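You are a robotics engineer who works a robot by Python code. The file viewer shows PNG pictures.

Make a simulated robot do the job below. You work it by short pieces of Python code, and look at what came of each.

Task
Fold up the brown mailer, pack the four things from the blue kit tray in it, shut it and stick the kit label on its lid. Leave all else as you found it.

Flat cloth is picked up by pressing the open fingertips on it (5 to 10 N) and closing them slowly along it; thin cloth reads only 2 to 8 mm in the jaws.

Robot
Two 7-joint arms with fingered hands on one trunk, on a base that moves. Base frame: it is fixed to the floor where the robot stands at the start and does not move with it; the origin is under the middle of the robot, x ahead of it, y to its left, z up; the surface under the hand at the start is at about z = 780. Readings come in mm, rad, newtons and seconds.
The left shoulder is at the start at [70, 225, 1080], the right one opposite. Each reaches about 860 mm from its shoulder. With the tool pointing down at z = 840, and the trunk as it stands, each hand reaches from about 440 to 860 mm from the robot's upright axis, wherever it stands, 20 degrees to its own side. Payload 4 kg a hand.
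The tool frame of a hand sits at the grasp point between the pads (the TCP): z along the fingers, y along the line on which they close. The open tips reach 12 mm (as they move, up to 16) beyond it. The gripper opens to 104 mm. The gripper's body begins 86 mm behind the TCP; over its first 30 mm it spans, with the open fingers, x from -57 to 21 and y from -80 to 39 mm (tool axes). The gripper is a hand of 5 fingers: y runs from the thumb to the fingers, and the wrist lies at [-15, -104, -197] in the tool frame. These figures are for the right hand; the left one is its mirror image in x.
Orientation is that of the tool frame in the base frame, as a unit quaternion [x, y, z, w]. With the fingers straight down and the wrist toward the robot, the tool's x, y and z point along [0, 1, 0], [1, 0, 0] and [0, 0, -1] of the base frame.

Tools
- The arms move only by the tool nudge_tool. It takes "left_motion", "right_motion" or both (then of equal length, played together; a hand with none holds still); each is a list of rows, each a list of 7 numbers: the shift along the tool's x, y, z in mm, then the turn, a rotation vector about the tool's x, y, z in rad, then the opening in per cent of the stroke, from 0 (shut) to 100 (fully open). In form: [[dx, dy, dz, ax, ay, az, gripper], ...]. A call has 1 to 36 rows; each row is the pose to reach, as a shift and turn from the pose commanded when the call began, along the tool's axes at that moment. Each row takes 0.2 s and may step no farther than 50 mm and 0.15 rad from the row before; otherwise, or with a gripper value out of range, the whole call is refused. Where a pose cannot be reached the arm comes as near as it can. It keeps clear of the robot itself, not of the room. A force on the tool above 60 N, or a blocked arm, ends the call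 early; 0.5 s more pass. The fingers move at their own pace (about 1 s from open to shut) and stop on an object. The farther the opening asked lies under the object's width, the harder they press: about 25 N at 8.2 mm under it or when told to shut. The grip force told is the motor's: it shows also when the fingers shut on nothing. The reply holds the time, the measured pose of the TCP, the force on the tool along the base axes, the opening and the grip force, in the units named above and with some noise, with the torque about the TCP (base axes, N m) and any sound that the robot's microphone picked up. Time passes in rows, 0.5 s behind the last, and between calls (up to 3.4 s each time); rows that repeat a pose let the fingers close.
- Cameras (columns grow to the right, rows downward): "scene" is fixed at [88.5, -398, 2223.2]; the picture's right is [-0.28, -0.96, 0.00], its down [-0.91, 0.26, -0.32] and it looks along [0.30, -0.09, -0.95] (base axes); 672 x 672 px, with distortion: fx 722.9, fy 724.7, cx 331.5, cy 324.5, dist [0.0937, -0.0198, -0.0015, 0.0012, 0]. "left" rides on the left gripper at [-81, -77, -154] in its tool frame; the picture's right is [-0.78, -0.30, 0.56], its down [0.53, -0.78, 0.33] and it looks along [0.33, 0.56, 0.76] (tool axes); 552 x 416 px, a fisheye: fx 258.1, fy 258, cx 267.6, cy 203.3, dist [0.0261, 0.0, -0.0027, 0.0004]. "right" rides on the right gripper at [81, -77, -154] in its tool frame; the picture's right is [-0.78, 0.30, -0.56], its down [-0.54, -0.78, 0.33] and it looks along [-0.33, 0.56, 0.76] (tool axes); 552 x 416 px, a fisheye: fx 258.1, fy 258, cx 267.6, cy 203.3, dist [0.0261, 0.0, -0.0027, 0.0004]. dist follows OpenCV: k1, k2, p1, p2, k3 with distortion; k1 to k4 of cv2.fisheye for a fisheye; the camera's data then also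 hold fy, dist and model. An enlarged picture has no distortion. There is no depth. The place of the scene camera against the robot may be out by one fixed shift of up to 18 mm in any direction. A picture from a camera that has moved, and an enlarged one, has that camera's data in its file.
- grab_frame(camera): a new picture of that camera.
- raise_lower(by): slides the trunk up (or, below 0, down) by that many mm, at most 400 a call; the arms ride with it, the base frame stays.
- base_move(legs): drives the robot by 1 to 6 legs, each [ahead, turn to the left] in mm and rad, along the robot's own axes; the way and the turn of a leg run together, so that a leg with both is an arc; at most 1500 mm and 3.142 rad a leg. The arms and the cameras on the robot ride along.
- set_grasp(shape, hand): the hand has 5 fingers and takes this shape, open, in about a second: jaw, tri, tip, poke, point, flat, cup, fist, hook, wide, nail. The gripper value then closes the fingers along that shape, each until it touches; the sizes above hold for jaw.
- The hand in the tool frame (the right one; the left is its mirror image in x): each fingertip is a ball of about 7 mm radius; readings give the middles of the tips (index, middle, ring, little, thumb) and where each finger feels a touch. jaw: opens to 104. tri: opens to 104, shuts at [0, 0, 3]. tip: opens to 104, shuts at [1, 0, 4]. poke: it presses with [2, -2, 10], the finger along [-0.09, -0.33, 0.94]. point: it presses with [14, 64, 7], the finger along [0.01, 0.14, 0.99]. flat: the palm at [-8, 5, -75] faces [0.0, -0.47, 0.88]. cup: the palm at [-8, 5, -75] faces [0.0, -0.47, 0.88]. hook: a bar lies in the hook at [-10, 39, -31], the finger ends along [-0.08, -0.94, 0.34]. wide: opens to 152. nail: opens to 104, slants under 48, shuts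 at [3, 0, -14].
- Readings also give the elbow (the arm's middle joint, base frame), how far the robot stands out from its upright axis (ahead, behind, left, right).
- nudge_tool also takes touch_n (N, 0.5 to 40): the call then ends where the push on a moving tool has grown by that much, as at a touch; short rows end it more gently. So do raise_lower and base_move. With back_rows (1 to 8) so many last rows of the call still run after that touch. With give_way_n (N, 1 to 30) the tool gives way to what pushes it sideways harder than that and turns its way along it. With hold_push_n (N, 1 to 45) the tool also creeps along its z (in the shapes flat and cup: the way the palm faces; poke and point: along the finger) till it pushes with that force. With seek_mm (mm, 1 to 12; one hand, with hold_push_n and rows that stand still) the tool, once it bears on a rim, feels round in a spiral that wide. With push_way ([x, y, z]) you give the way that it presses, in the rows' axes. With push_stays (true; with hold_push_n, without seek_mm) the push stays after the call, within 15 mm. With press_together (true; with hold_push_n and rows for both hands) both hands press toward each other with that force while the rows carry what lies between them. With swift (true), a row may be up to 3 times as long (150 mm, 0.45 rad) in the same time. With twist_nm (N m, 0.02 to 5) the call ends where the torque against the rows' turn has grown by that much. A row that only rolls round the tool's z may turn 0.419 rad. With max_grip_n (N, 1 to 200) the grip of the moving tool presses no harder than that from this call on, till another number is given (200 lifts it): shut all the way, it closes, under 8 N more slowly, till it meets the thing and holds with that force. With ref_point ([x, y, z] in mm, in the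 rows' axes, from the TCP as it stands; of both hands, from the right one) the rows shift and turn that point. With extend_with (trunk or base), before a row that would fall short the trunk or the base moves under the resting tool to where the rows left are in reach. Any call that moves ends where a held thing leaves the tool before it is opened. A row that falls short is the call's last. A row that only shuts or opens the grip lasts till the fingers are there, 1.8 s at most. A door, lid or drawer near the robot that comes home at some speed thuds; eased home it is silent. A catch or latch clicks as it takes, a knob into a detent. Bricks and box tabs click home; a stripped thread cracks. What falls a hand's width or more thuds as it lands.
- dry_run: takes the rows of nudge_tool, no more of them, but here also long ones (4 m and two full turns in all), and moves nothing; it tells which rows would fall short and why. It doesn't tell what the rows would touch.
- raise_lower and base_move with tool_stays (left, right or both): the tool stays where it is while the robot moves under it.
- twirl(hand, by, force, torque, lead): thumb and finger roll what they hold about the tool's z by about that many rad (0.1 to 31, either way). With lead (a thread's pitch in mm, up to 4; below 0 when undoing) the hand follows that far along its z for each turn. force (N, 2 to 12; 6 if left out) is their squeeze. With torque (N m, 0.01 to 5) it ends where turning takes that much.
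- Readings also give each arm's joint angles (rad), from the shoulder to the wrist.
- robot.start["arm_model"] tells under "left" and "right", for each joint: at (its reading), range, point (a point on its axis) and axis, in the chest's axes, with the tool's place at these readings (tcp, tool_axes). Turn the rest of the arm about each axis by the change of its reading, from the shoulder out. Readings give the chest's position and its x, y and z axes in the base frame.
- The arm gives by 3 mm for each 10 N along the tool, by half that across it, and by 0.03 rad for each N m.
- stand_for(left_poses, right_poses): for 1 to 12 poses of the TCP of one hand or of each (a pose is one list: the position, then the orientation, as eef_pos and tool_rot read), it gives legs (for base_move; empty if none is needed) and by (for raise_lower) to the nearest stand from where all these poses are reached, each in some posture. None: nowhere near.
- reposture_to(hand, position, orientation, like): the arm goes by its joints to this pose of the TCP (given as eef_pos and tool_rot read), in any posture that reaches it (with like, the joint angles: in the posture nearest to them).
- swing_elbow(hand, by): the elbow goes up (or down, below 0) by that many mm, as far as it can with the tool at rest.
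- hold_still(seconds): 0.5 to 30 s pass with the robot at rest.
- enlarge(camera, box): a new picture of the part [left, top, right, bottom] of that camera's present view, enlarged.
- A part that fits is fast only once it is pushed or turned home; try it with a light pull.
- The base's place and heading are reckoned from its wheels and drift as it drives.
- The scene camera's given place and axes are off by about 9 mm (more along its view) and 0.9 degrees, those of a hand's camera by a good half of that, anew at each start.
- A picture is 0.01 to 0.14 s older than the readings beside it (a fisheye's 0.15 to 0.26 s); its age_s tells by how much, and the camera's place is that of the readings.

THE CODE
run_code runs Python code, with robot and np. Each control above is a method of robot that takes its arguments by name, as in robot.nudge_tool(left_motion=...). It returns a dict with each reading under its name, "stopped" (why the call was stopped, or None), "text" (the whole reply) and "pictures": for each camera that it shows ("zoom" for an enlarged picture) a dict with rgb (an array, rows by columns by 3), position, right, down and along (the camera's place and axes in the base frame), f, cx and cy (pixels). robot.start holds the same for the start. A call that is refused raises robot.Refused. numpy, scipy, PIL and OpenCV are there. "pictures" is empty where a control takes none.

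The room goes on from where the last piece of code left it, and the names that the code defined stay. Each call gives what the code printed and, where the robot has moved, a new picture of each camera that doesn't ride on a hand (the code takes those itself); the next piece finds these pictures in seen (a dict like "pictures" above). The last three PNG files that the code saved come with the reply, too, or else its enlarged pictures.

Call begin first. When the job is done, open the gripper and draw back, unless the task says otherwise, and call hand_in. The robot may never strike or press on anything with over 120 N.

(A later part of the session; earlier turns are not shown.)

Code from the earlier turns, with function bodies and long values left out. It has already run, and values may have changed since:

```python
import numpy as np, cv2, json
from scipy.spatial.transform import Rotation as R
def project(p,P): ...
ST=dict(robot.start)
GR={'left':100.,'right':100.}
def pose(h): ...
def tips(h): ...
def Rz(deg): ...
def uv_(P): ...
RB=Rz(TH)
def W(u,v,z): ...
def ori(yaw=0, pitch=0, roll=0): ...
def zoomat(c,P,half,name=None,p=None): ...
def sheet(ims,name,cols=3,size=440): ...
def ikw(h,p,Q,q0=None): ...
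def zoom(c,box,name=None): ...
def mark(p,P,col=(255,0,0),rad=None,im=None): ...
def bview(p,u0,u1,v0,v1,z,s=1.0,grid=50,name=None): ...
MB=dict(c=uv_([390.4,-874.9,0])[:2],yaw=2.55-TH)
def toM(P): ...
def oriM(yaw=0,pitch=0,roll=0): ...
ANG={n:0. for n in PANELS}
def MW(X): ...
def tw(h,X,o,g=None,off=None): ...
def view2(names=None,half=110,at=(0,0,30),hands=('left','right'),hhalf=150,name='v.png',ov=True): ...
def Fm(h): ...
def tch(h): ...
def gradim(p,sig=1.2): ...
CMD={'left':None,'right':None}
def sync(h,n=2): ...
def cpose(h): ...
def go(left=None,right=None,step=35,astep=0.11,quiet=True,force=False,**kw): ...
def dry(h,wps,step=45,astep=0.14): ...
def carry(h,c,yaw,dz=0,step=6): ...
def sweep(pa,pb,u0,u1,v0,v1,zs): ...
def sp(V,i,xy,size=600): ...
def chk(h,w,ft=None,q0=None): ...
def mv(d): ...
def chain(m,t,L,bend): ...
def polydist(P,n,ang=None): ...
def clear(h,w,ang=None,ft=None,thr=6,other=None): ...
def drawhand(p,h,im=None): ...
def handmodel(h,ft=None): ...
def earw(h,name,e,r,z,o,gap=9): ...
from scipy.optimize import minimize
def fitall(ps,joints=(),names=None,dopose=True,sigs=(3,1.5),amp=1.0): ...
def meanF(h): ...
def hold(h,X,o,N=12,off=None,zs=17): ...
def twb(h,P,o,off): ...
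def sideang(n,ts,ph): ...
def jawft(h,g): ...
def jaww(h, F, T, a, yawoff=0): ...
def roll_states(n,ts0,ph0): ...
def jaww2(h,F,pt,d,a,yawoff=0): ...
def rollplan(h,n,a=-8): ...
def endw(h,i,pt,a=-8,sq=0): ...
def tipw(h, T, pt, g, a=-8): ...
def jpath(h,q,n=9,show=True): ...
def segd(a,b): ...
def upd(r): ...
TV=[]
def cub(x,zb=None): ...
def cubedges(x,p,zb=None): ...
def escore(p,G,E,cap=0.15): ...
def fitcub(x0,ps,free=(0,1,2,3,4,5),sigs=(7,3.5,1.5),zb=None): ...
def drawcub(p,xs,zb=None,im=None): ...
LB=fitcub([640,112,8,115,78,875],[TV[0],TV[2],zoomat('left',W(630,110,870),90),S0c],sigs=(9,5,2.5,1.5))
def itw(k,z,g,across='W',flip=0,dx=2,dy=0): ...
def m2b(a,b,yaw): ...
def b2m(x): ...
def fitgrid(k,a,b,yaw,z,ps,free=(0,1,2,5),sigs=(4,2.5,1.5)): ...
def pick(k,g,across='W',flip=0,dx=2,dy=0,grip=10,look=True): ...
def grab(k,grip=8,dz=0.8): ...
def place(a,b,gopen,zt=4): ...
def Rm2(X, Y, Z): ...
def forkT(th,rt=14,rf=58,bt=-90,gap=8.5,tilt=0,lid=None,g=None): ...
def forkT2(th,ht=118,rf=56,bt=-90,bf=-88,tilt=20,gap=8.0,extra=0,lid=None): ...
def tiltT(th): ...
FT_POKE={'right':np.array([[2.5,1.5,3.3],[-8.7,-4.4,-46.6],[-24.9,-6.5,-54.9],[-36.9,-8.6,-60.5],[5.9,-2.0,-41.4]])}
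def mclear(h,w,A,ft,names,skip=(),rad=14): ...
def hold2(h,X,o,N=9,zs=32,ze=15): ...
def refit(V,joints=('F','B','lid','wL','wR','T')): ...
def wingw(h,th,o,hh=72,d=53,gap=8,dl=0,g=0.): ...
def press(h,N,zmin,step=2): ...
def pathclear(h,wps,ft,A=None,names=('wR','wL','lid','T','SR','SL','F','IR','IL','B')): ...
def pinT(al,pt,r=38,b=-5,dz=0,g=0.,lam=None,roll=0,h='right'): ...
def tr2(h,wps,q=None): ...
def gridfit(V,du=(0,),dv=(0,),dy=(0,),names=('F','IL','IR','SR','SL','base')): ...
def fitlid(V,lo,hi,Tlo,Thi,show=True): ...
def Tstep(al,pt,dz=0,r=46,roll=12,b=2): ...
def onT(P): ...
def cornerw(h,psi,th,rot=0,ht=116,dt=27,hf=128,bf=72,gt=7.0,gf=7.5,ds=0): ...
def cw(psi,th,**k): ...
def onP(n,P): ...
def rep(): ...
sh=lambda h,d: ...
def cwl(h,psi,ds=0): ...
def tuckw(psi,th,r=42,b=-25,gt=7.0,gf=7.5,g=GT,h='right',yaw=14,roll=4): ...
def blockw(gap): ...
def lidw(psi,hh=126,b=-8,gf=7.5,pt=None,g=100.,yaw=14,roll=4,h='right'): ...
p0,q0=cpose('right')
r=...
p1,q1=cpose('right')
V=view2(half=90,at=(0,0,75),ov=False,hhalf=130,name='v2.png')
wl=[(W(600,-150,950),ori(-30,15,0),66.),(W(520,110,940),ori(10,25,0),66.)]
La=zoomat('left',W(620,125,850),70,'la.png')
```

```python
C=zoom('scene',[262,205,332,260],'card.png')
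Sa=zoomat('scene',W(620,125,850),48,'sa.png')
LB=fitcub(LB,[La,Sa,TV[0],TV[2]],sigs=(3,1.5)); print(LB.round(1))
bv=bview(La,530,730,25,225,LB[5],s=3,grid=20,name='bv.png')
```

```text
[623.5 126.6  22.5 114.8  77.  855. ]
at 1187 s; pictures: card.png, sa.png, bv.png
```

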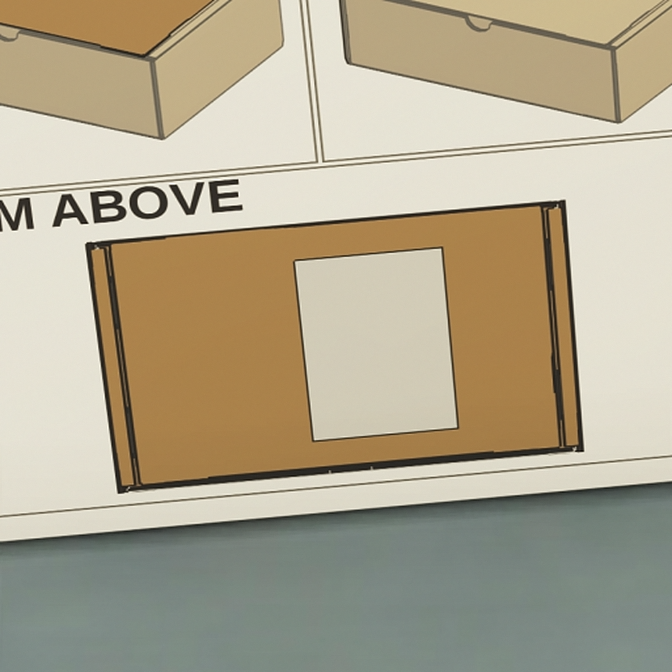

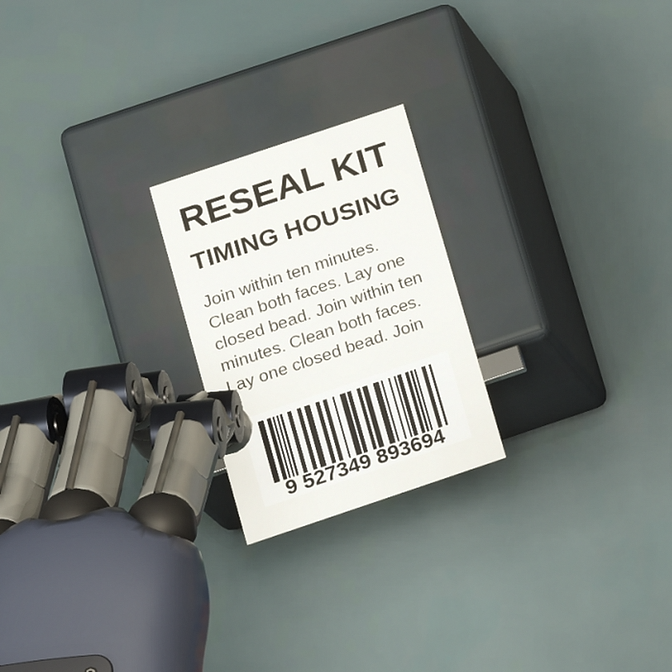

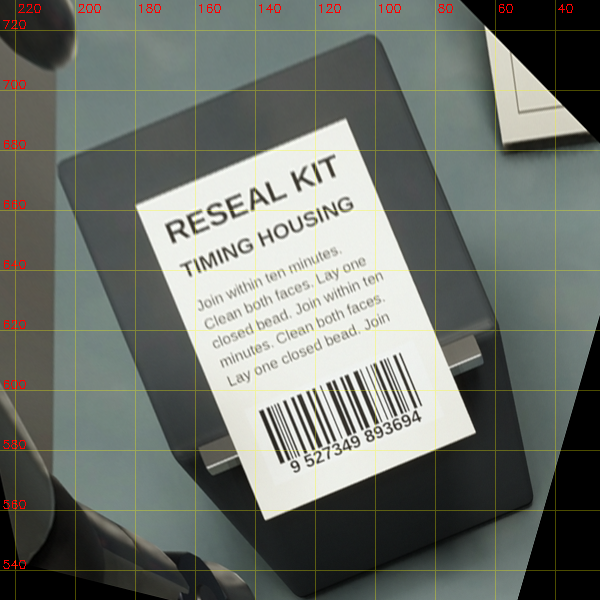

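```python
Hh=cv2.getPerspectiveTransform(np.float32([[87,243],[565,201],[583,450],[119,492]]),np.float32([[79,121.5],[79,-121.5],[-79,-121.5],[-79,121.5]]))
Lc=cv2.perspectiveTransform(np.float32([[[294,261],[442,247],[458,428],[313,441]]]),Hh)[0]; print(Lc.round(1),Lc.mean(0))
e1=np.array([np.cos(np.radians(LB[2])),np.sin(np.radians(LB[2]))])
def labw(inset,dz=0,pt=75,g=25.,roll=0):
    c=LB[:2]-e1*(LB[3]/2-inset); o=ori(LB[2],pt,roll)
    return (W(c[0],c[1],LB[5]+dz)-o.apply([-1,0,3.5]),o,g)
def lowpts(h,w):
    S,N=handmodel(h); P=uv_(w[0]+w[1].apply(S[:,:3])); 
    dz=P[:,2]-780.3-S[:,3]; du=504-P[:,0]-S[:,3]
    d=np.where(P[:,0]>504,dz,np.where(P[:,2]<780.3,du,np.hypot(P[:,2]-780.3,504-P[:,0])-S[:,3])); i=d.argmin(); return round(d[i]),N[i]
for pt in (70,75,80): print(pt,lowpts('left',labw(10,pt=pt)))
wl=[labw(-60,60,pt=55),labw(-40,0),labw(10,0),labw(10,60),(MW((-120,300,190)),oriM(-5,75,0),0.),(MW((-48,-20,140)),oriM(0,75,0),0.),(MW((-48,-20,92)),oriM(0,75,0),0.)]
tr2('left',wl); print(lowpts('left',wl[-1]))
```

```text
[[ 56.8  18.5]
 [ 57.4 -57.2]
 [-57.5 -57.3]
 [-57.4  18.4]] [ -0.18 -19.41]
70 (27, np.str_('t2'))
75 (26, np.str_('t2'))
80 (25, np.str_('t2'))
  [-267.  604.  137.] [ 2.14  2.54 -2.45  1.91  1.46  0.37 -0.51] 0.0 [  17.  -67. 1043.] [302.  11. 945.]
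  [-251.  615.   76.] [ 2.43  2.55 -2.55  1.46  0.62  0.7   0.23] 0.199 [ 69. -76. 987.] [312.  69. 860.]
  [-210.  644.   76.] [ 2.66  2.55 -2.55  1.28  0.38  0.69  0.39] 0.171 [122. -82. 955.] [358.  88. 845.]
  [-210.  644.  136.] [ 2.55  2.55 -2.55  1.52  0.72  0.59  0.08] 0.061 [ 96. -79. 968.] [364.  54. 882.]
  [-120.  300.  190.] [ 2.33  2.55 -2.55  2.25 -0.19  0.33  1.02] 0.331 [  50.  -74. 1002.] [ 360.  -93. 1009.]
  [-48. -20. 140.] [ 2.33  2.55 -2.55  2.49 -0.99  0.37  1.83] 1.184 [  52.  -74. 1001.] [ 348. -145. 1060.]
  [-48. -20.  92.] [ 2.33  2.55 -2.55  2.49 -1.23  0.39  2.08] 1.249 [  27.  -71. 1027.] [ 328. -143. 1044.]
(42, np.str_('t2'))
at 1187 s; pictures: none, as the robot has not moved
```

```python
print(ST['left_joint angles'], ST['chest position'])
RNG=np.array(robot.start['arm_model']['left']['range'])
rng=np.random.default_rng(1)
def sols(h,w,n=40):
    out=[]
    for i in range(n):
        q0=RNG[:,0]+(RNG[:,1]-RNG[:,0])*rng.uniform(0.1,0.9,7); q,e,pts=ikw(h,w[0],w[1],q0)
        if e<0.004: out.append((round(float(np.minimum(q-RNG[:,0],RNG[:,1]-q).min()),2),q,pts[3].round()))
    return sorted(out,key=lambda s:-s[0])
for w in (labw(10,0),wl[-1]):
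    print('---')
    for s in sols('left',w)[:10]: print(*s)
```

```text
[1.504, 2.152, -1.948, 1.796, 2.309, -0.08, -0.824] [-53.8, -513.0, 1199.0]
---
0.79 [-0.36  0.41  0.63  1.29  0.27  0.72  0.31] [ 136. -135.  915.]
0.78 [-0.33  0.38  0.67  1.29  0.17  0.71  0.37] [ 140. -144.  909.]
0.77 [-0.32  0.37  0.69  1.29  0.12  0.7   0.4 ] [ 142. -149.  906.]
0.74 [-0.41  0.49  0.53  1.29  0.49  0.75  0.17] [ 128. -113.  930.]
0.67 [-0.48  0.61  0.38  1.29  0.77  0.83  0.02] [124. -83. 953.]
0.66 [-0.5   0.64  0.34  1.29  0.85  0.86 -0.02] [124. -74. 961.]
0.65 [-0.5   1.1  -0.32  1.29  1.58  1.32 -0.21] [ 184.    8. 1053.]
0.64 [-0.51  0.69  0.28  1.29  0.94  0.9  -0.06] [126. -63. 970.]
0.64 [-0.18  0.24  0.91  1.29 -0.36  0.73  0.7 ] [ 174. -190.  885.]
0.63 [-0.52  0.7   0.27  1.29  0.96  0.91 -0.07] [126. -61. 973.]
---
0.7 [ 0.3   0.3  -1.31  1.6   1.47  1.25 -1.24] [ 315. -220.  894.]
0.7 [ 0.27  0.29 -1.27  1.6  -1.71 -1.22  1.91] [ 306. -222.  891.]
0.67 [ 0.2   0.27 -1.18  1.6   1.36  1.15 -1.22] [ 286. -227.  884.]
0.66 [ 0.39  0.32 -1.44  1.6  -1.58 -1.35  1.9 ] [ 341. -218.  905.]
0.66 [ 0.18  0.26 -1.16  1.6  -1.8  -1.13  1.93] [ 280. -228.  882.]
0.62 [ 0.1   0.22 -1.05  1.6   1.24  1.04 -1.19] [ 256. -237.  876.]
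0.6 [ 0.06  0.2  -1.    1.6  -1.95 -1.    1.97] [ 245. -242.  874.]
0.6 [ 0.44  0.33 -1.5   1.6   1.6   1.4  -1.24] [ 355. -218.  911.]
0.59 [ 0.05  0.19 -0.97  1.6   1.17  0.98 -1.16] [ 239. -245.  873.]
0.57 [ 0.02  0.17 -0.94  1.6  -2.01 -0.95  2.  ] [ 231. -250.  871.]
at 1187 s; pictures: none, as the robot has not moved
```

```python
def tr3(h,wps,q,cur):
    for w in wps:
        for t in np.linspace(0,1,9)[1:]:
            p=cur[0]+(w[0]-cur[0])*t; Q=cur[1]*R.from_rotvec((cur[1].inv()*w[1]).as_rotvec()*t); q,e,pts=ikw(h,p,Q,q)
        cur=w; print(' ',uv_(w[0]).round(),q,round(e,3),pts[3].round(),pts[5].round())
pre=labw(-60,70,pt=65)
qs,e,_=ikw('left',pre[0],pre[1],np.array([-0.4,1.2,-0.6,1.6,1.7,1.1,-0.4])); print(qs,e)
wl=[labw(-40,0),labw(10,0),labw(10,60),(MW((-120,300,170)),oriM(5,75,0),0.),(MW((-48,-20,140)),oriM(0,75,0),0.),(MW((-48,-20,92)),oriM(0,75,0),0.)]
tr3('left',wl,qs,pre)
jpath('left',qs)
```

```text
[-0.96  1.82 -0.61  1.83  2.26  1.87 -0.08] 3.6081493550251594e-05
  [530.  89. 856.] [-0.64  1.18 -0.4   1.42  1.68  1.51 -0.24] 0.0 [ 178.   19. 1081.] [323.  19. 806.]
  [576. 108. 856.] [-0.46  1.14 -0.42  1.29  1.64  1.37 -0.21] 0.0 [ 194.   12. 1062.] [369.  39. 806.]
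  [576. 108. 916.] [-0.73  1.38 -0.3   1.51  1.86  1.48 -0.25] 0.0 [ 213.   36. 1135.] [369.  39. 866.]
  [ 592. -247.  950.] [-0.38  1.1  -0.52  2.1   1.45  1.12 -0.8 ] 0.0 [ 199.    4. 1045.] [ 378. -205.  901.]
  [ 595. -575.  920.] [ 0.03  0.2  -0.95  1.77  1.27  0.9  -1.33] 0.0 [ 236. -242.  873.] [ 386. -514.  871.]
  [ 595. -575.  872.] [ 0.06  0.2  -0.99  1.6   1.19  0.99 -1.17] 0.0 [ 243. -243.  873.] [ 386. -514.  823.]
[524. 114. 938.] elb [  76.   15. 1203.] {}
[528. 155. 963.] elb [  99.   20. 1251.] {}
[544. 173. 983.] elb [ 134.   22. 1287.] {}
[565. 173. 993.] elb [ 176.   23. 1307.] {}
[582. 158. 990.] elb [ 218.   23. 1312.] {}
[588. 137. 976.] elb [ 257.   22. 1302.] {}
[579. 114. 956.] elb [ 286.   22. 1282.] {}
[553.  95. 938.] elb [ 305.   23. 1254.] {}
[512.  81. 926.] elb [ 311.   25. 1225.] {}
at 1187 s; pictures: none, as the robot has not moved
```

```python
upd(robot.set_grasp(shape='tip',hand='left')); GR['left']=100.
p0,q0=sync('left'); go(left=[(p0+[0,0,15],q0,28.)])
pre=labw(-65,55,pt=75,g=28.)
qs,e,pts=ikw('left',pre[0],pre[1],np.array([-0.7,1.1,-0.1,1.6,1.6,1.35,-0.3])); print(qs,e,pts[3].round())
jpath('left',qs)
r=upd(robot.reposture_to(hand='left',position=[float(x) for x in pre[0]],orientation=[float(x) for x in pre[1].as_quat()],like=[float(x) for x in qs]))
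CMD['left']=None; print(r['stopped'],ST['left_joint angles'],uv_(pose('left')[0]),uv_(ST['left_elbow']),ST['chest position'])
sync('left')
La2=zoomat('left',W(590,112,850),90,'la.png')
```

```text
[-1.13  1.19  0.08  1.67  1.67  1.49 -0.32] 0.001393342775239622 [ 143.   29. 1129.]
[525. 112. 953.] elb [  76.   15. 1217.] {}
[578. 122. 986.] elb [ 127.   28. 1256.] {}
[636.  94. 994.] elb [ 182.   35. 1267.] {}
[679.  48. 978.] elb [ 228.   38. 1252.] {}
[696.   5. 949.] elb [ 256.   39. 1219.] {}
[686. -17. 921.] elb [ 258.   38. 1178.] {}
[650.  -9. 899.] elb [ 237.   37. 1143.] {}
[589.  27. 893.] elb [ 195.   34. 1124.] {}
[507.  79. 911.] elb [ 143.   29. 1129.] {}
Traceback (most recent call last):
  File "code196", line 6, in <module>
    r=upd(robot.reposture_to(hand='left',position=[float(x) for x in pre[0]],orientation=[float(x) for x in pre[1].as_quat()],like=[float(x) for x in qs]))
          ~~~~~~~~~~~~~~~~~~^^^^^^^^^^^^^^^^^^^^^^^^^^^^^^^^^^^^^^^^^^^^^^^^^^^^^^^^^^^^^^^^^^^^^^^^^^^^^^^^^^^^^^^^^^^^^^^^^^^^^^^^^^^^^^^^^^^^^^^^^^^^^^
Refused: it found no way there; nothing moved
at 1190 s; pictures: scene
```

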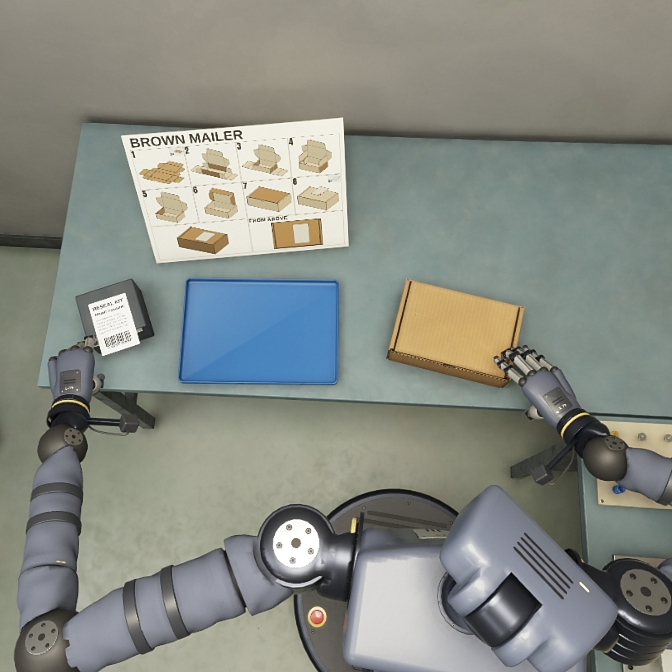

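```python
pre=labw(-60,85,pt=55,g=28.)
qs,e,pts=ikw('left',pre[0],pre[1],np.array([-0.8,1.85,-0.7,1.85,2.3,1.6,-0.1])); print(qs,e,pts[3].round())
jpath('left',qs)
try:
    r=upd(robot.reposture_to(hand='left',position=[float(x) for x in pre[0]],orientation=[float(x) for x in pre[1].as_quat()],like=[float(x) for x in qs]))
    CMD['left']=None; print(r['stopped'],ST['left_joint angles'],uv_(pose('left')[0]),uv_(ST['left_elbow']),ST['chest position'])
except robot.Refused as e: print('refused',e)
```

```text
[-0.76  2.   -0.88  1.97  2.35  1.75  0.01] 0.0007042978255267742 [ 337.    6. 1278.]
[525. 112. 953.] elb [  76.   15. 1217.] {}
[522. 144. 967.] elb [  94.   17. 1260.] {}
[526. 162. 980.] elb [ 123.   17. 1296.] {}
[535. 167. 989.] elb [ 159.   15. 1322.] {}
[544. 161. 990.] elb [ 200.   13. 1335.] {}
[550. 146. 984.] elb [ 241.   11. 1337.] {}
[548. 126. 971.] elb [ 279.    9. 1326.] {}
[536. 104. 956.] elb [ 312.    7. 1306.] {}
[512.  81. 942.] elb [ 337.    6. 1278.] {}
None [-0.675, 1.96, -0.923, 1.963, 2.309, 1.71, -0.024] [511.82  81.09 942.8 ] [ 323.27   12.42 1282.1 ] [-53.7, -515.2, 1202.3]
at 1195 s; pictures: scene
```

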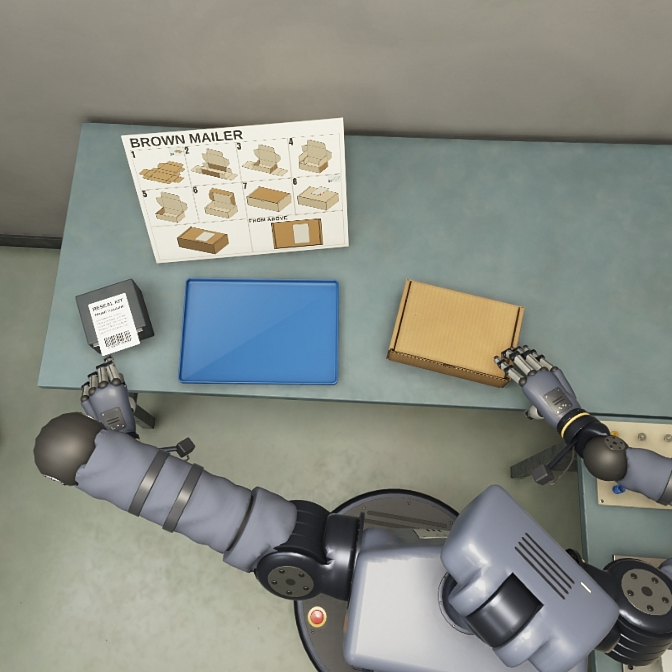

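```python
r=upd(robot.swing_elbow(hand='left',by=-120)); print(r['stopped'],ST['left_joint angles'],uv_(ST['left_elbow']))
sync('left')
wl=[labw(-60,35,pt=70,g=28.),labw(-35,0,g=28.)]
tr2('left',wl+[labw(10,0)])
r=go(left=wl,step=15); print(ST['left_joint angles'],uv_(ST['left_elbow']),ST['left_fingertips'])
upd(robot.hold_still(seconds=0.5))
La2=zoomat('left',W(580,108,850),90); Sa2=zoomat('scene',W(590,112,850),48)
Ra2=zoomat('right',W(590,112,850),40)
LB2=fitcub(LB,[La2,Sa2],free=(0,1,2,5),sigs=(3,1.5)); print(LB2.round(1),uv_(tips('left'))[[0,4]].round(1))
sheet([mark(p,tips('left')[[0,4]],rad=7,im=drawcub(p,[LB],zb=LB[5])) for p in (La2,Sa2,Ra2)],'v.png',3,600)
```

```text
None [1.621, 2.168, -2.403, 1.969, 1.819, 0.848, -0.485] [  70.51    9.88 1177.3 ]
  [-267.  604.  111.] [ 1.09  1.5  -2.54  1.67  2.1   1.83 -0.18] 0.0 [ 269.   36. 1169.] [302.  11. 861.]
  [-247.  618.   76.] [ 0.91  1.26 -2.51  1.41  2.32  1.98 -0.02] 0.001 [ 324.   11. 1117.] [328.  21. 806.]
  [-210.  644.   76.] [ 0.95  1.22 -2.48  1.29  2.36  1.86  0.01] 0.0 [ 335.    6. 1113.] [369.  39. 806.]
[0.771, 1.285, -2.314, 1.386, 2.25, 1.934, -0.047] [ 310.43   13.29 1117.3 ] [[0.6, 21.6, 4.6], [9.1, -3.8, -47.4], [25.0, -7.2, -54.4], [36.3, -8.3, -61.5], [0.4, -21.8, 2.9]]
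[623.9 126.8  22.4 114.8  77.  854.6] [[544.   95.6 875.2]
 [532.2  90.6 833.7]]
at 1202 s; pictures: scene, v.png
```

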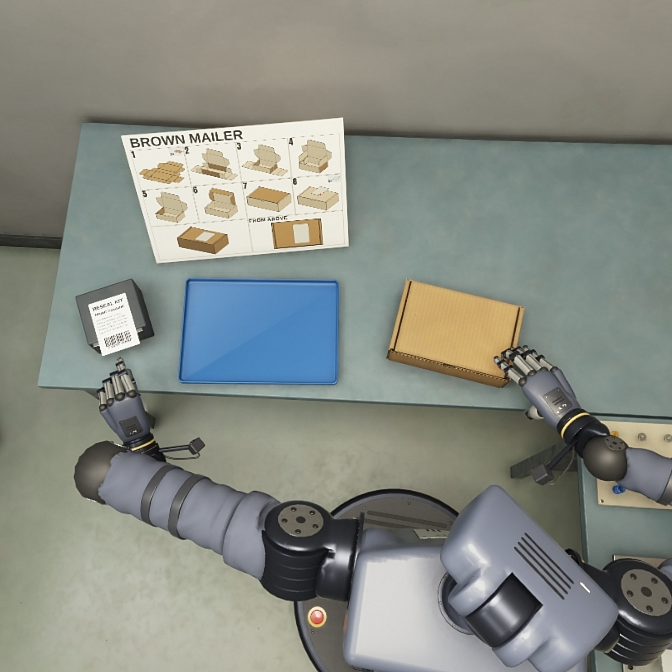

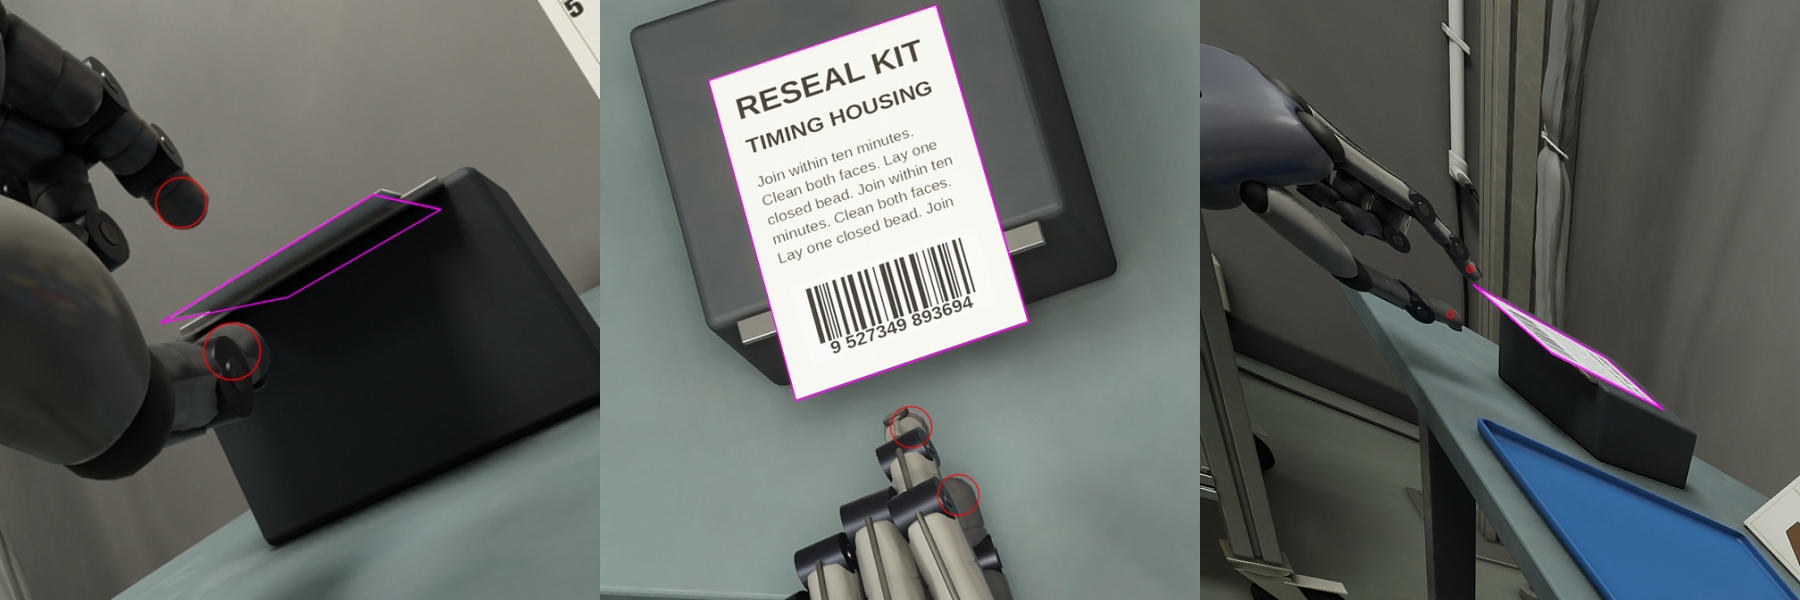

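```python
wl=[labw(10,0),labw(10,60),(MW((-120,300,170)),oriM(5,75,0),0.),(MW((-48,-20,140)),oriM(0,75,0),0.),(MW((-48,-20,92)),oriM(0,75,0),0.)]
tr2('left',wl)
print(dry('left',wl))
```

```text
[-210.  644.   76.] [ 0.83  1.26 -2.29  1.29  2.27  1.81 -0.03] 0.0 [ 319.   10. 1111.] [369.  39. 806.]
  [-210.  644.  136.] [ 1.    1.47 -2.28  1.51  2.11  1.7  -0.15] 0.001 [ 278.   33. 1163.] [369.  39. 866.]
  [-120.  300.  170.] [ 1.07  1.23 -2.25  2.1   1.74  1.69 -0.78] 0.0 [ 346.    3. 1129.] [ 378. -205.  901.]
  [-48. -20. 140.] [ 0.91  0.29 -1.99  1.77  2.01  1.81 -1.27] 0.0 [ 463. -241.  995.] [ 386. -514.  870.]
  [-48. -20.  92.] [ 0.84  0.25 -2.02  1.6   1.98  1.8  -1.15] 0.0 [ 448. -251.  976.] [ 386. -514.  823.]
every row is in reach
None
at 1202 s; pictures: scene
```

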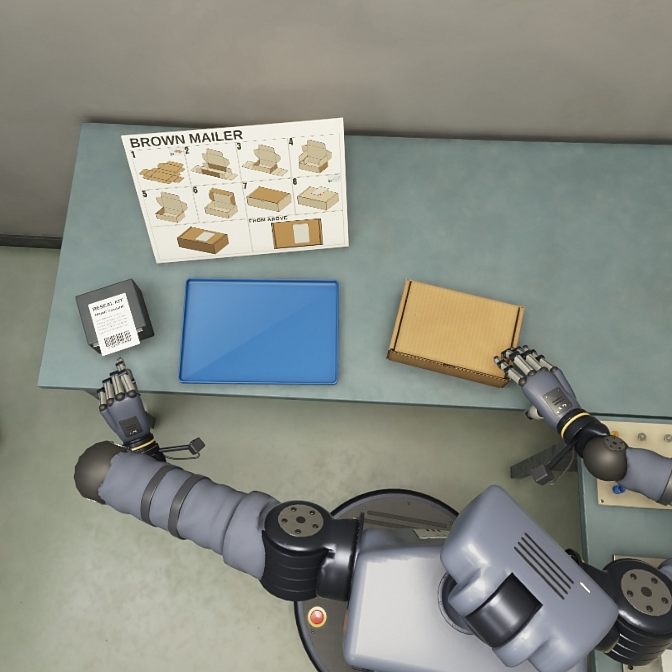

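```python
go(right=[(MW((-30,-210,170)),oriM(70,12,0),100.)],step=25)
LB[5]=854.8
r=go(left=[labw(11,0,pt=78,g=28.)],step=5,touch_n=2)
print(uv_(tips('left'))[[0,4]].round(1),tch('left'))
r=go(left=[labw(11,0,pt=78,g=10.)]); go(left=[labw(11,0,pt=78,g=10.)])
def onL(P):
    q=uv_(P)-np.r_[LB[:2]-e1*LB[3]/2,LB[5]]; return np.c_[q[:,:2]@e1,q[:,:2]@[-e1[1],e1[0]],q[:,2]].round(1)
print(onL(tips('left')[[0,4]]),tch('left'),meanF('left'))
La2=zoomat('left',W(580,108,850),60); Sa2=zoomat('scene',W(590,112,850),40); Ra2=zoomat('right',W(590,112,850),30)
sheet([La2,Sa2,Ra2],'v.png',3,600)
```

```text
[[585.3 113.5 874.9]
 [575.7 109.2 832.8]] 
[[ 14.8   1.2  10.3]
 [  9.    1.1 -14.7]]  [ 0.1  0.  -0.1]
at 1209 s; pictures: scene, v.png
```

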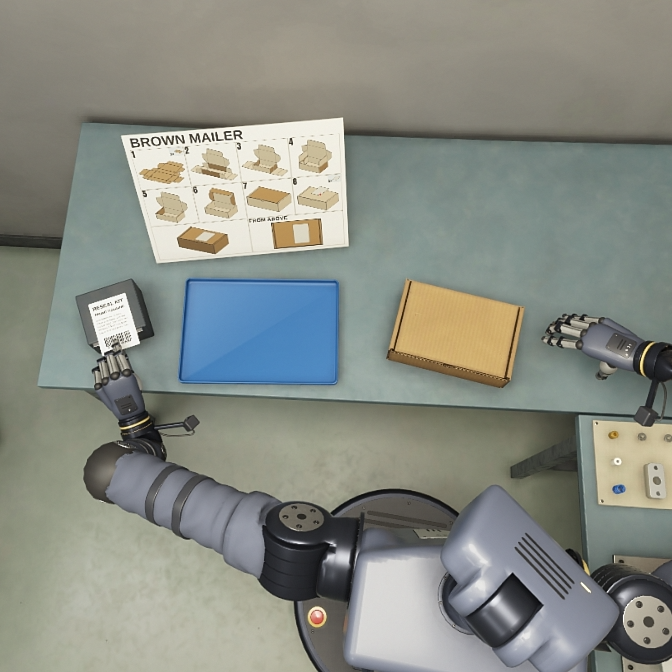

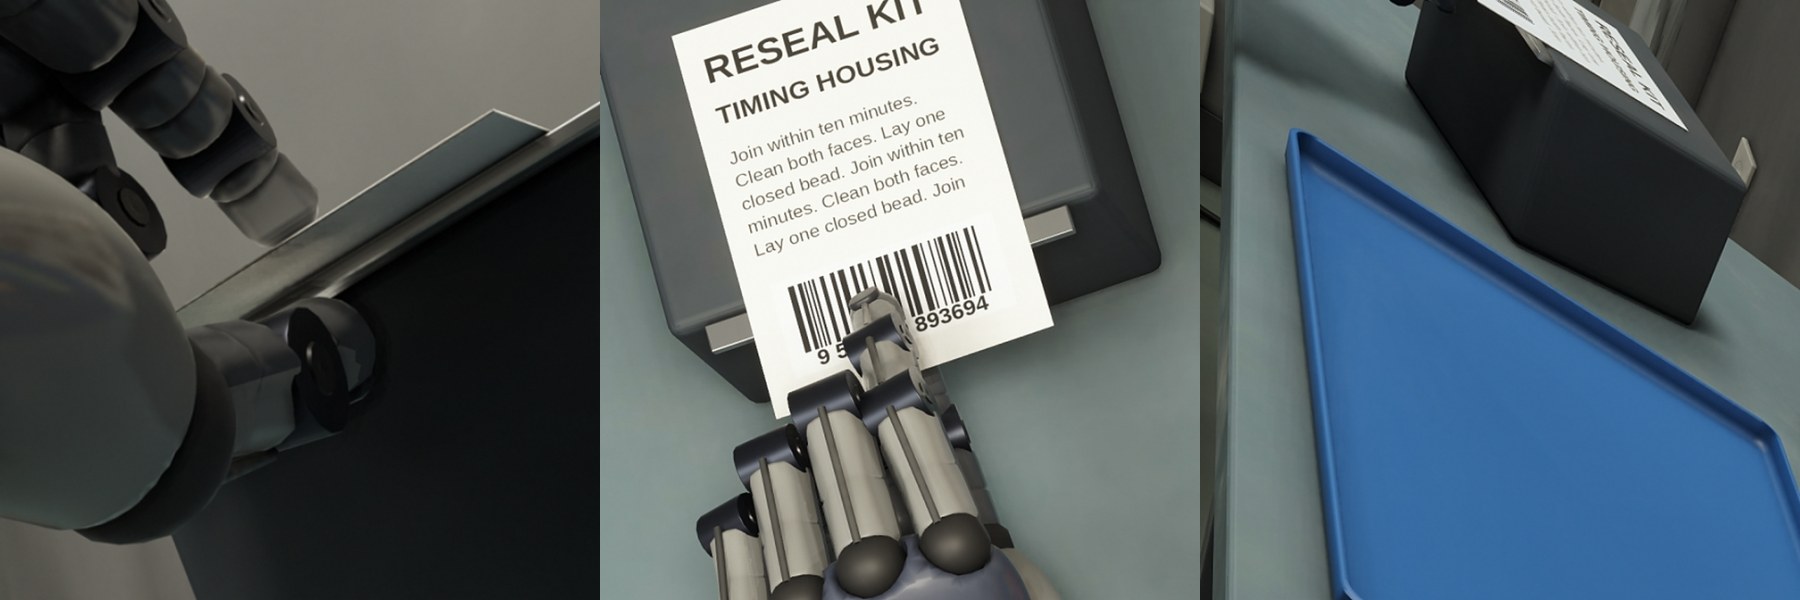

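```python
w=labw(11,2.0,pt=78,g=10.); go(left=[w],step=1)
go(left=[(w[0],w[1],0.)],max_grip_n=6); go(left=[(w[0],w[1],0.)]*3)
print(ST['left_opening'],ST['left_gripper_force'],onL(tips('left')[[0,4]]),tch('left'),meanF('left'))
ims=[zoomat('left',W(600,115,850),80),zoomat('right',W(620,125,860),30)]
for dz in (2,5,9):
    r=go(left=[(w[0]+[0,0,dz],w[1],0.)],step=1.5); F=meanF('left')
    print(dz,F,ST['left_torque'],onL(tips('left')[[0,4]]).tolist(),tch('left'))
    if np.linalg.norm(F)>3 or r['stopped']: break
ims+=[zoomat('left',W(600,115,850),80),zoomat('right',W(620,125,860),30)]
sheet(ims,'v.png',2,600)
```

```text
0.0 5.7 [[12.6 -0.6  6.1]
 [ 9.6  1.6 -4.7]]  [[-1.5, -0.5, 5.7], -, -, -, [-0.7, -2.2, 1.7]] [-0.4  2.2  2. ]
2 [ 0.1 -0.1  0.2] [-0.01, -0.04, 0.03] [[12.4, -1.4, 7.0], [10.3, 1.8, -3.1]]  [[-2.3, -1.4, 5.1], -, -, -, [-0.7, -1.7, 1.7]]
5 [-0.1 -0.  -0.2] [-0.03, 0.0, 0.02] [[10.6, -1.2, 9.5], [7.8, 0.4, -0.9]]  [[-1.8, -2.4, 4.5], -, -, -, [-1.0, -2.2, 2.1]]
9 [-0.1 -0.2  0.2] [0.02, -0.04, -0.01] [[12.2, -0.3, 13.9], [9.4, 1.4, 3.5]]  [[-1.5, -1.5, 3.5], -, -, -, [-0.8, -1.4, 1.8]]
at 1216 s; pictures: scene, v.png
```

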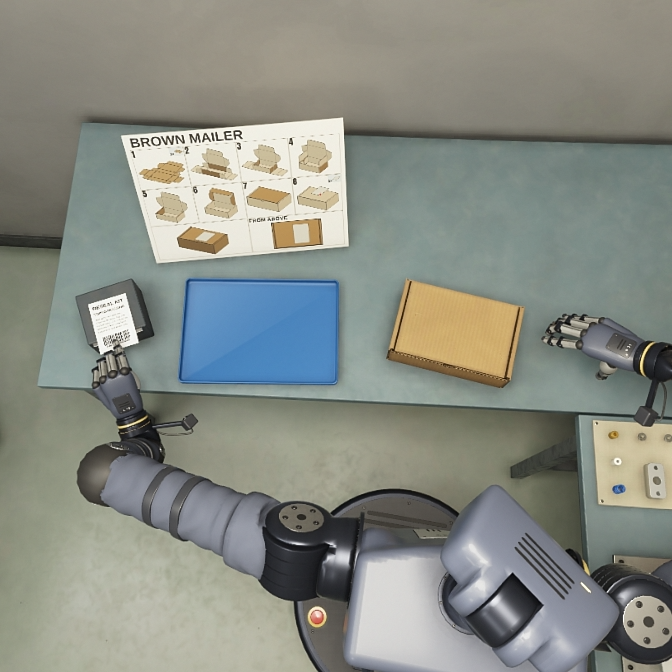

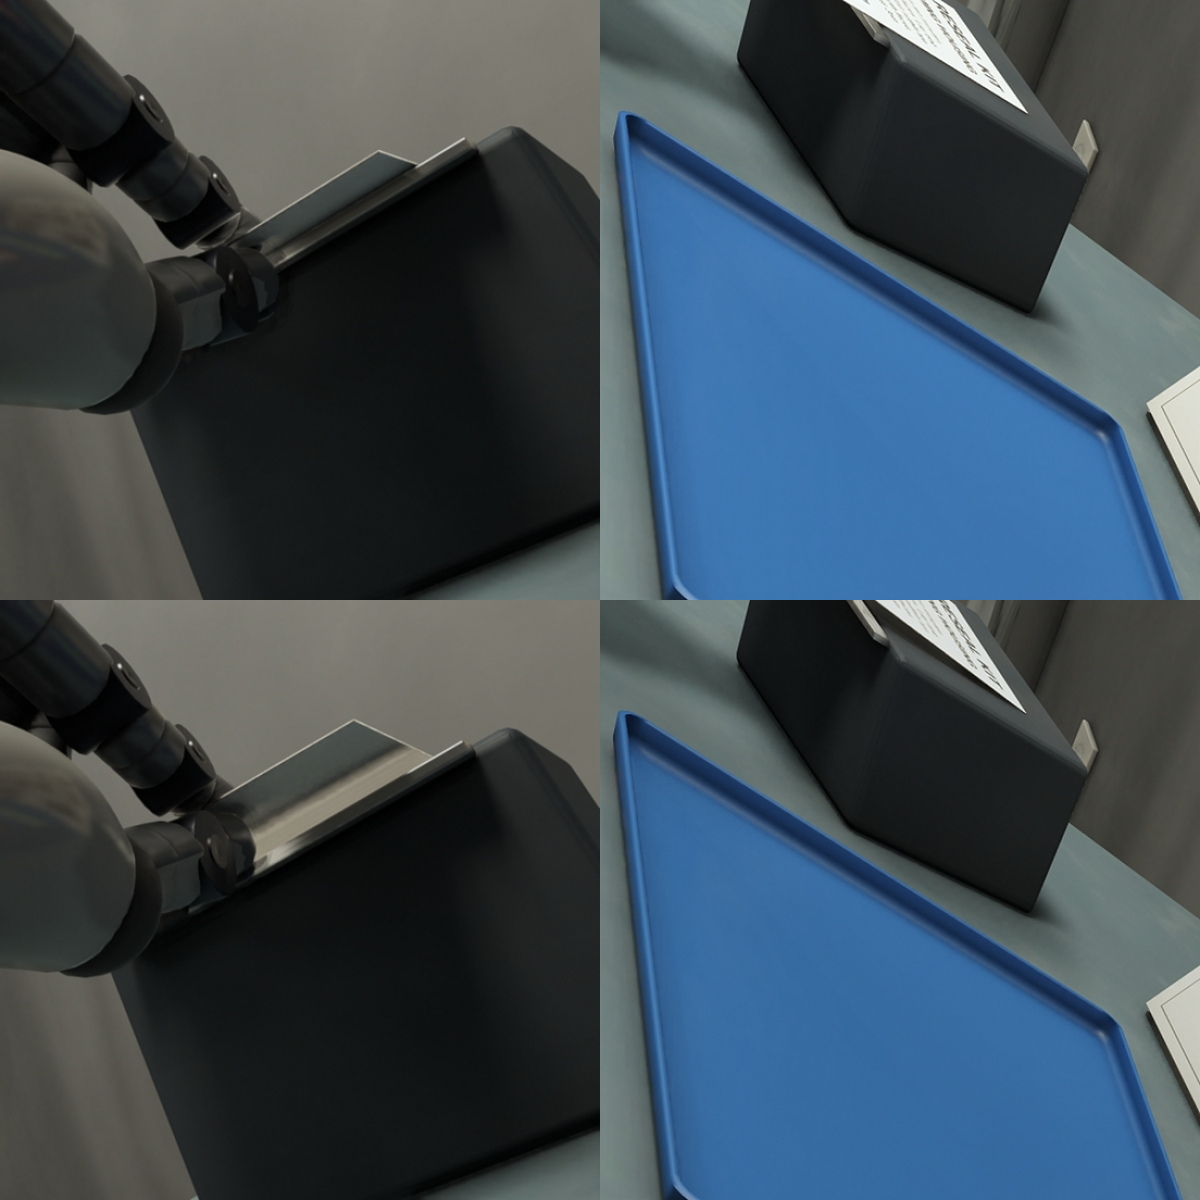

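```python
for dz in (18,30,50):
    r=go(left=[(w[0]+[0,0,dz],w[1],0.)],step=3); F=meanF('left')
    print(dz,F,ST['left_torque'],onL(tips('left')[[0,4]]).tolist(),tch('left'))
    if np.linalg.norm(F)>3 or r['stopped']: break
VL=[zoomat('left',W(620,120,890),110),zoomat('scene',W(620,125,890),48),zoomat('right',W(620,125,890),40)]
sheet(VL,'v.png',3,600)
```

```text
18 [0.3 0.  0.2] [0.0, 0.0, -0.01] [[13.1, -2.4, 23.9], [10.4, -0.7, 13.5]]  [[-1.1, -0.4, 4.3], -, -, -, [-1.1, -2.3, 2.5]]
30 [-0.3 -0.4 -0.1] [0.0, -0.06, 0.04] [[12.4, 0.4, 35.4], [9.8, 1.4, 24.7]]  [[-0.6, -1.5, 3.9], -, -, -, [-0.6, -2.5, 3.4]]
50 [-0.2  0.   0.1] [0.02, -0.01, -0.03] [[13.0, -1.2, 53.4], [10.4, -0.2, 42.7]]  [[-1.4, -0.5, 4.9], -, -, -, [-1.5, -1.8, 3.1]]
at 1221 s; pictures: scene, v.png
```

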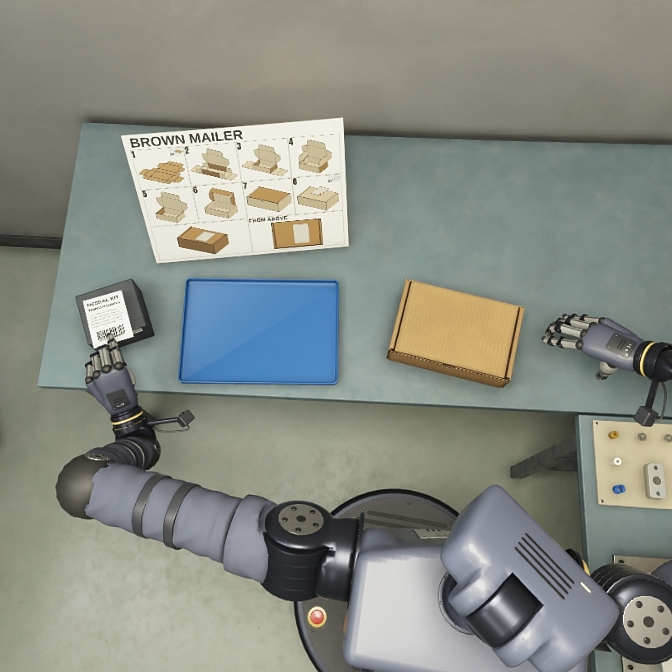

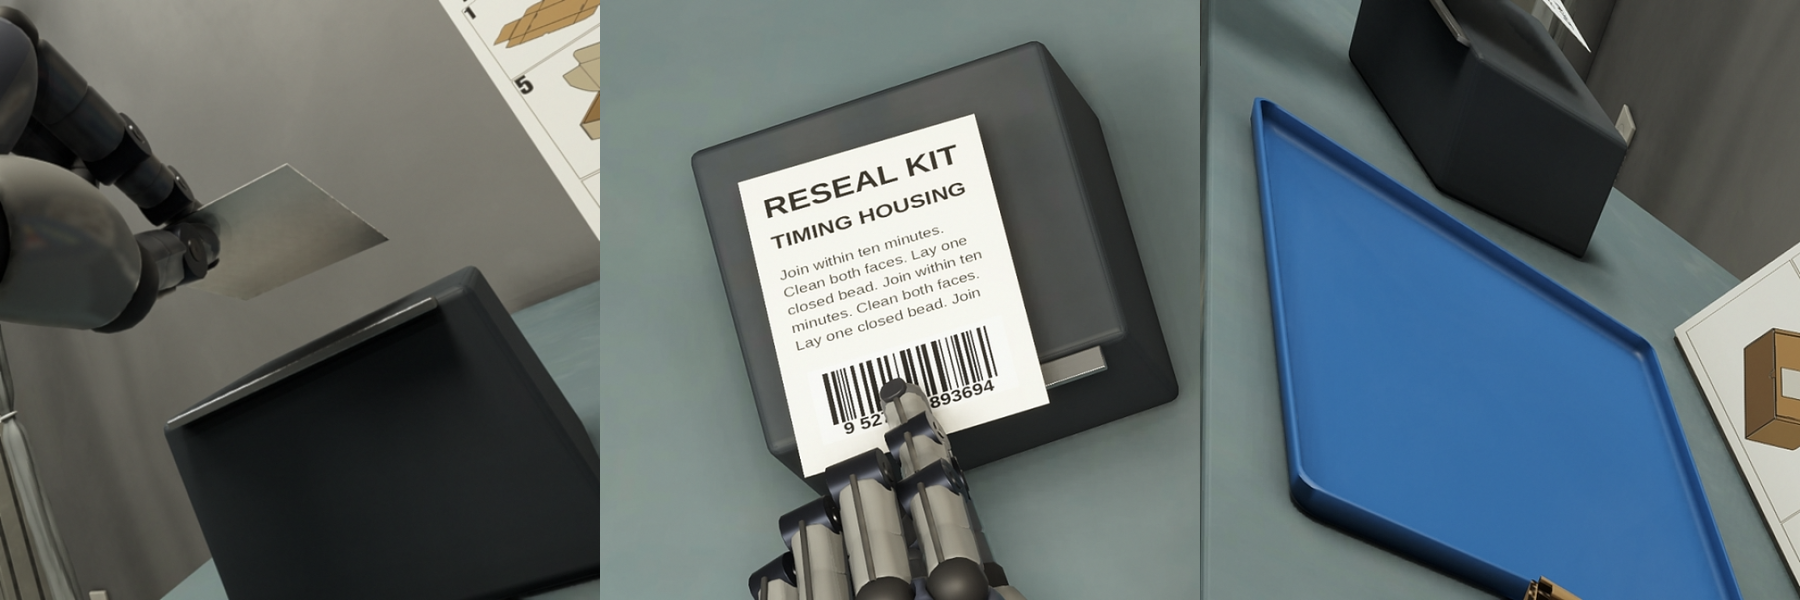

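```python
LL,LWd=114.8,76.5
def labcorn(c,Q): return c+Q.apply([[LL/2,LWd/2,0],[-LL/2,LWd/2,0],[-LL/2,-LWd/2,0],[LL/2,-LWd/2,0]])
def fitlab(c0,Q0,ps,sigs=(6,3,1.5),free=(0,1,2,3,4,5)):
    x=np.zeros(6); free=list(free); mk=lambda x:(c0+x[:3],R.from_rotvec(np.radians(x[3:]))*Q0)
    for sg in sigs:
        Gs=[tuple(g*sg/1.2 for g in gradim(p,sg)) for p in ps]
        def f(z):
            y=x.copy(); y[free]=z; C=labcorn(*mk(y)); E=[(C[i],C[(i+1)%4]) for i in range(4)]
            return -sum(escore(p,G,E,0.25) for p,G in zip(ps,Gs))
        z0=x[free]; x[free]=minimize(f,z0,method='Nelder-Mead',options=dict(initial_simplex=np.vstack([z0,z0+np.eye(len(free))*sg*0.6]),maxfev=120*len(free),xatol=0.03,fatol=0.005)).x
    return mk(x)
def drawlab(p,c,Q):
    im=np.array(p['rgb']).copy(); C=labcorn(c,Q)
    for i in range(4):
        u=project(p,np.linspace(C[i],C[(i+1)%4],6)); cv2.polylines(im,[np.round(u*8).astype(np.int32)],False,(255,0,255),1,cv2.LINE_AA,3)
    return im
pt_,qt_=pose('left'); Q0=RB*Rz(LB[2])*R.from_euler('y',13,degrees=True); c0=tips('left')[[0,4]].mean(0)+Q0.apply([LL/2-11.5,0,0])
cL,QL=fitlab(c0,Q0,VL[:2]); LT=(qt_.inv().apply(cL-pt_),qt_.inv()*QL)
print(uv_(labcorn(cL,QL)).round(1),(RB.inv()*QL).as_euler('ZYX',degrees=True).round(1),LT[0].round(1))
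sheet([drawlab(p,cL,QL) for p in VL],'v.png',3,600)
```

```text
[[660.1 183.8 885.1]
 [557.3 139.9 911.3]
 [585.6  69.2 904. ]
 [688.4 113.1 877.8]] [23.1 13.2  5.6] [-1.  -1.5 48.8]
at 1221 s; pictures: v.png
```

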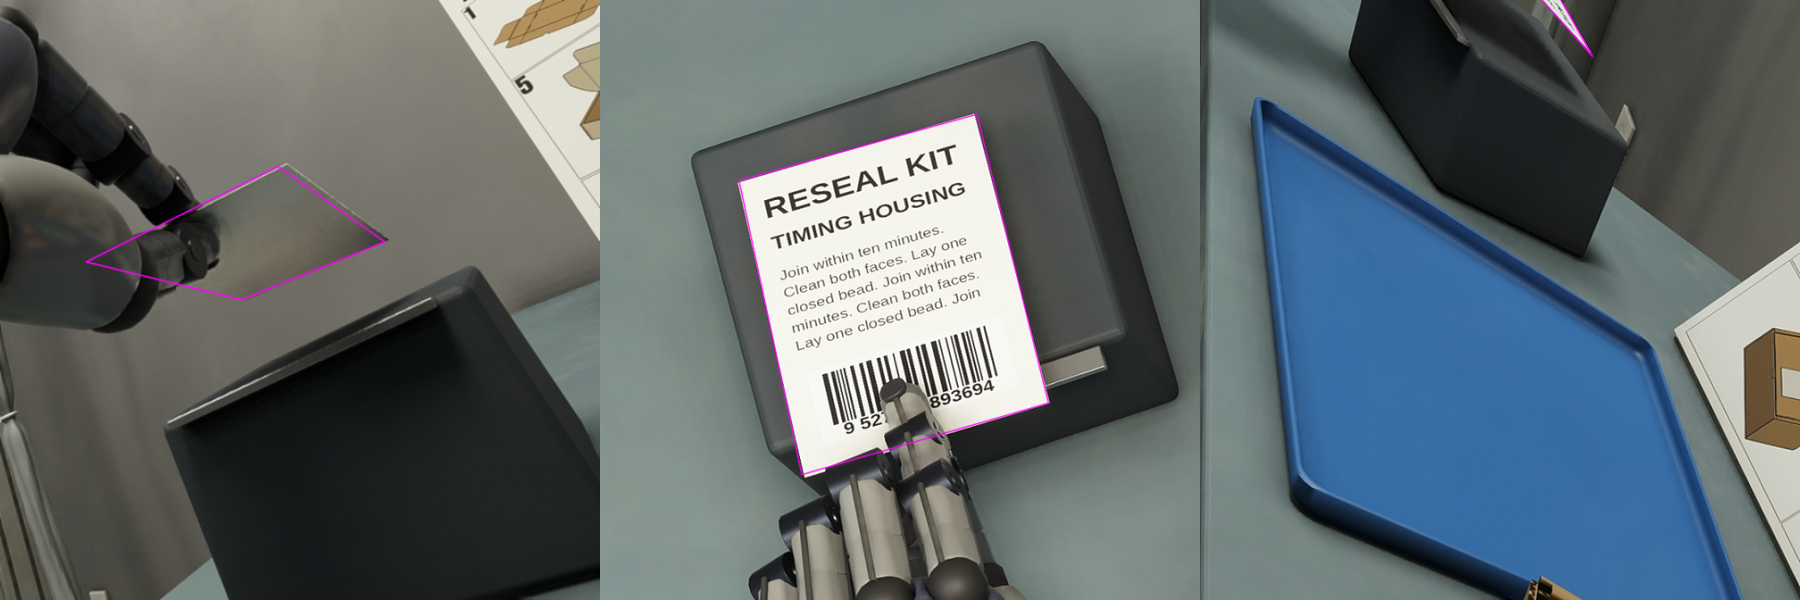

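```python
BL=-19.4
def placew(gap,tau=15,g=0.,af=57.4):
    Q=RB*Rz(MB['yaw'])*R.from_euler('y',tau,degrees=True); c=MW((af,BL,76.6+gap))-Q.apply([LL/2,0,0])
    q=Q*LT[1].inv(); return (c-q.apply(LT[0]),q,g)
w1=placew(25); w0=placew(0)
print(toM(w0[0]),clear('left',w0,thr=10),lowpts('left',w0))
p0,q0=cpose('left')
wl=[(p0+W(-15,0,25),q0,0.),(MW((-110,320,165)),oriM(8,77,0),0.),(w1[0]+mv([-10,40,30]),w1[1],0.),w1]
tr2('left',wl+[w0]); dry('left',wl+[w0])
upd(robot.set_grasp(shape='poke',hand='right')); GR['right']=0.
oRp=oriM(85,18,0)
print(clear('right',tw('right',(47,BL,86),oRp,g=0.),ft=FT_POKE['right'],other=w0,thr=8))
```

```text
[-45.13 -17.86 104.25] {'table:wrist': 6} (57, np.str_('flange'))
  [-223.  641.  152.] [ 0.75  1.51 -2.03  1.53  2.06  1.75 -0.16] 0.0 [ 267.   36. 1168.] [358.  40. 871.]
  [-110.  320.  165.] [ 0.85  1.24 -1.99  2.02  1.72  1.66 -0.77] 0.0 [ 333.    6. 1114.] [ 392. -199.  888.]
  [-55.  22. 159.] [ 0.8   0.44 -1.85  1.87  1.87  1.74 -1.23] 0.0 [ 438. -191.  983.] [ 387. -481.  883.]
  [-45. -18. 129.] [ 0.75  0.3  -1.84  1.69  1.88  1.73 -1.19] 0.0 [ 433. -235.  964.] [ 388. -522.  854.]
  [-45. -18. 104.] [ 0.72  0.28 -1.86  1.6   1.86  1.73 -1.13] 0.0 [ 426. -241.  956.] [ 388. -522.  828.]
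every row is in reach
{'lid:i2': 2}
at 1223 s; pictures: scene
```

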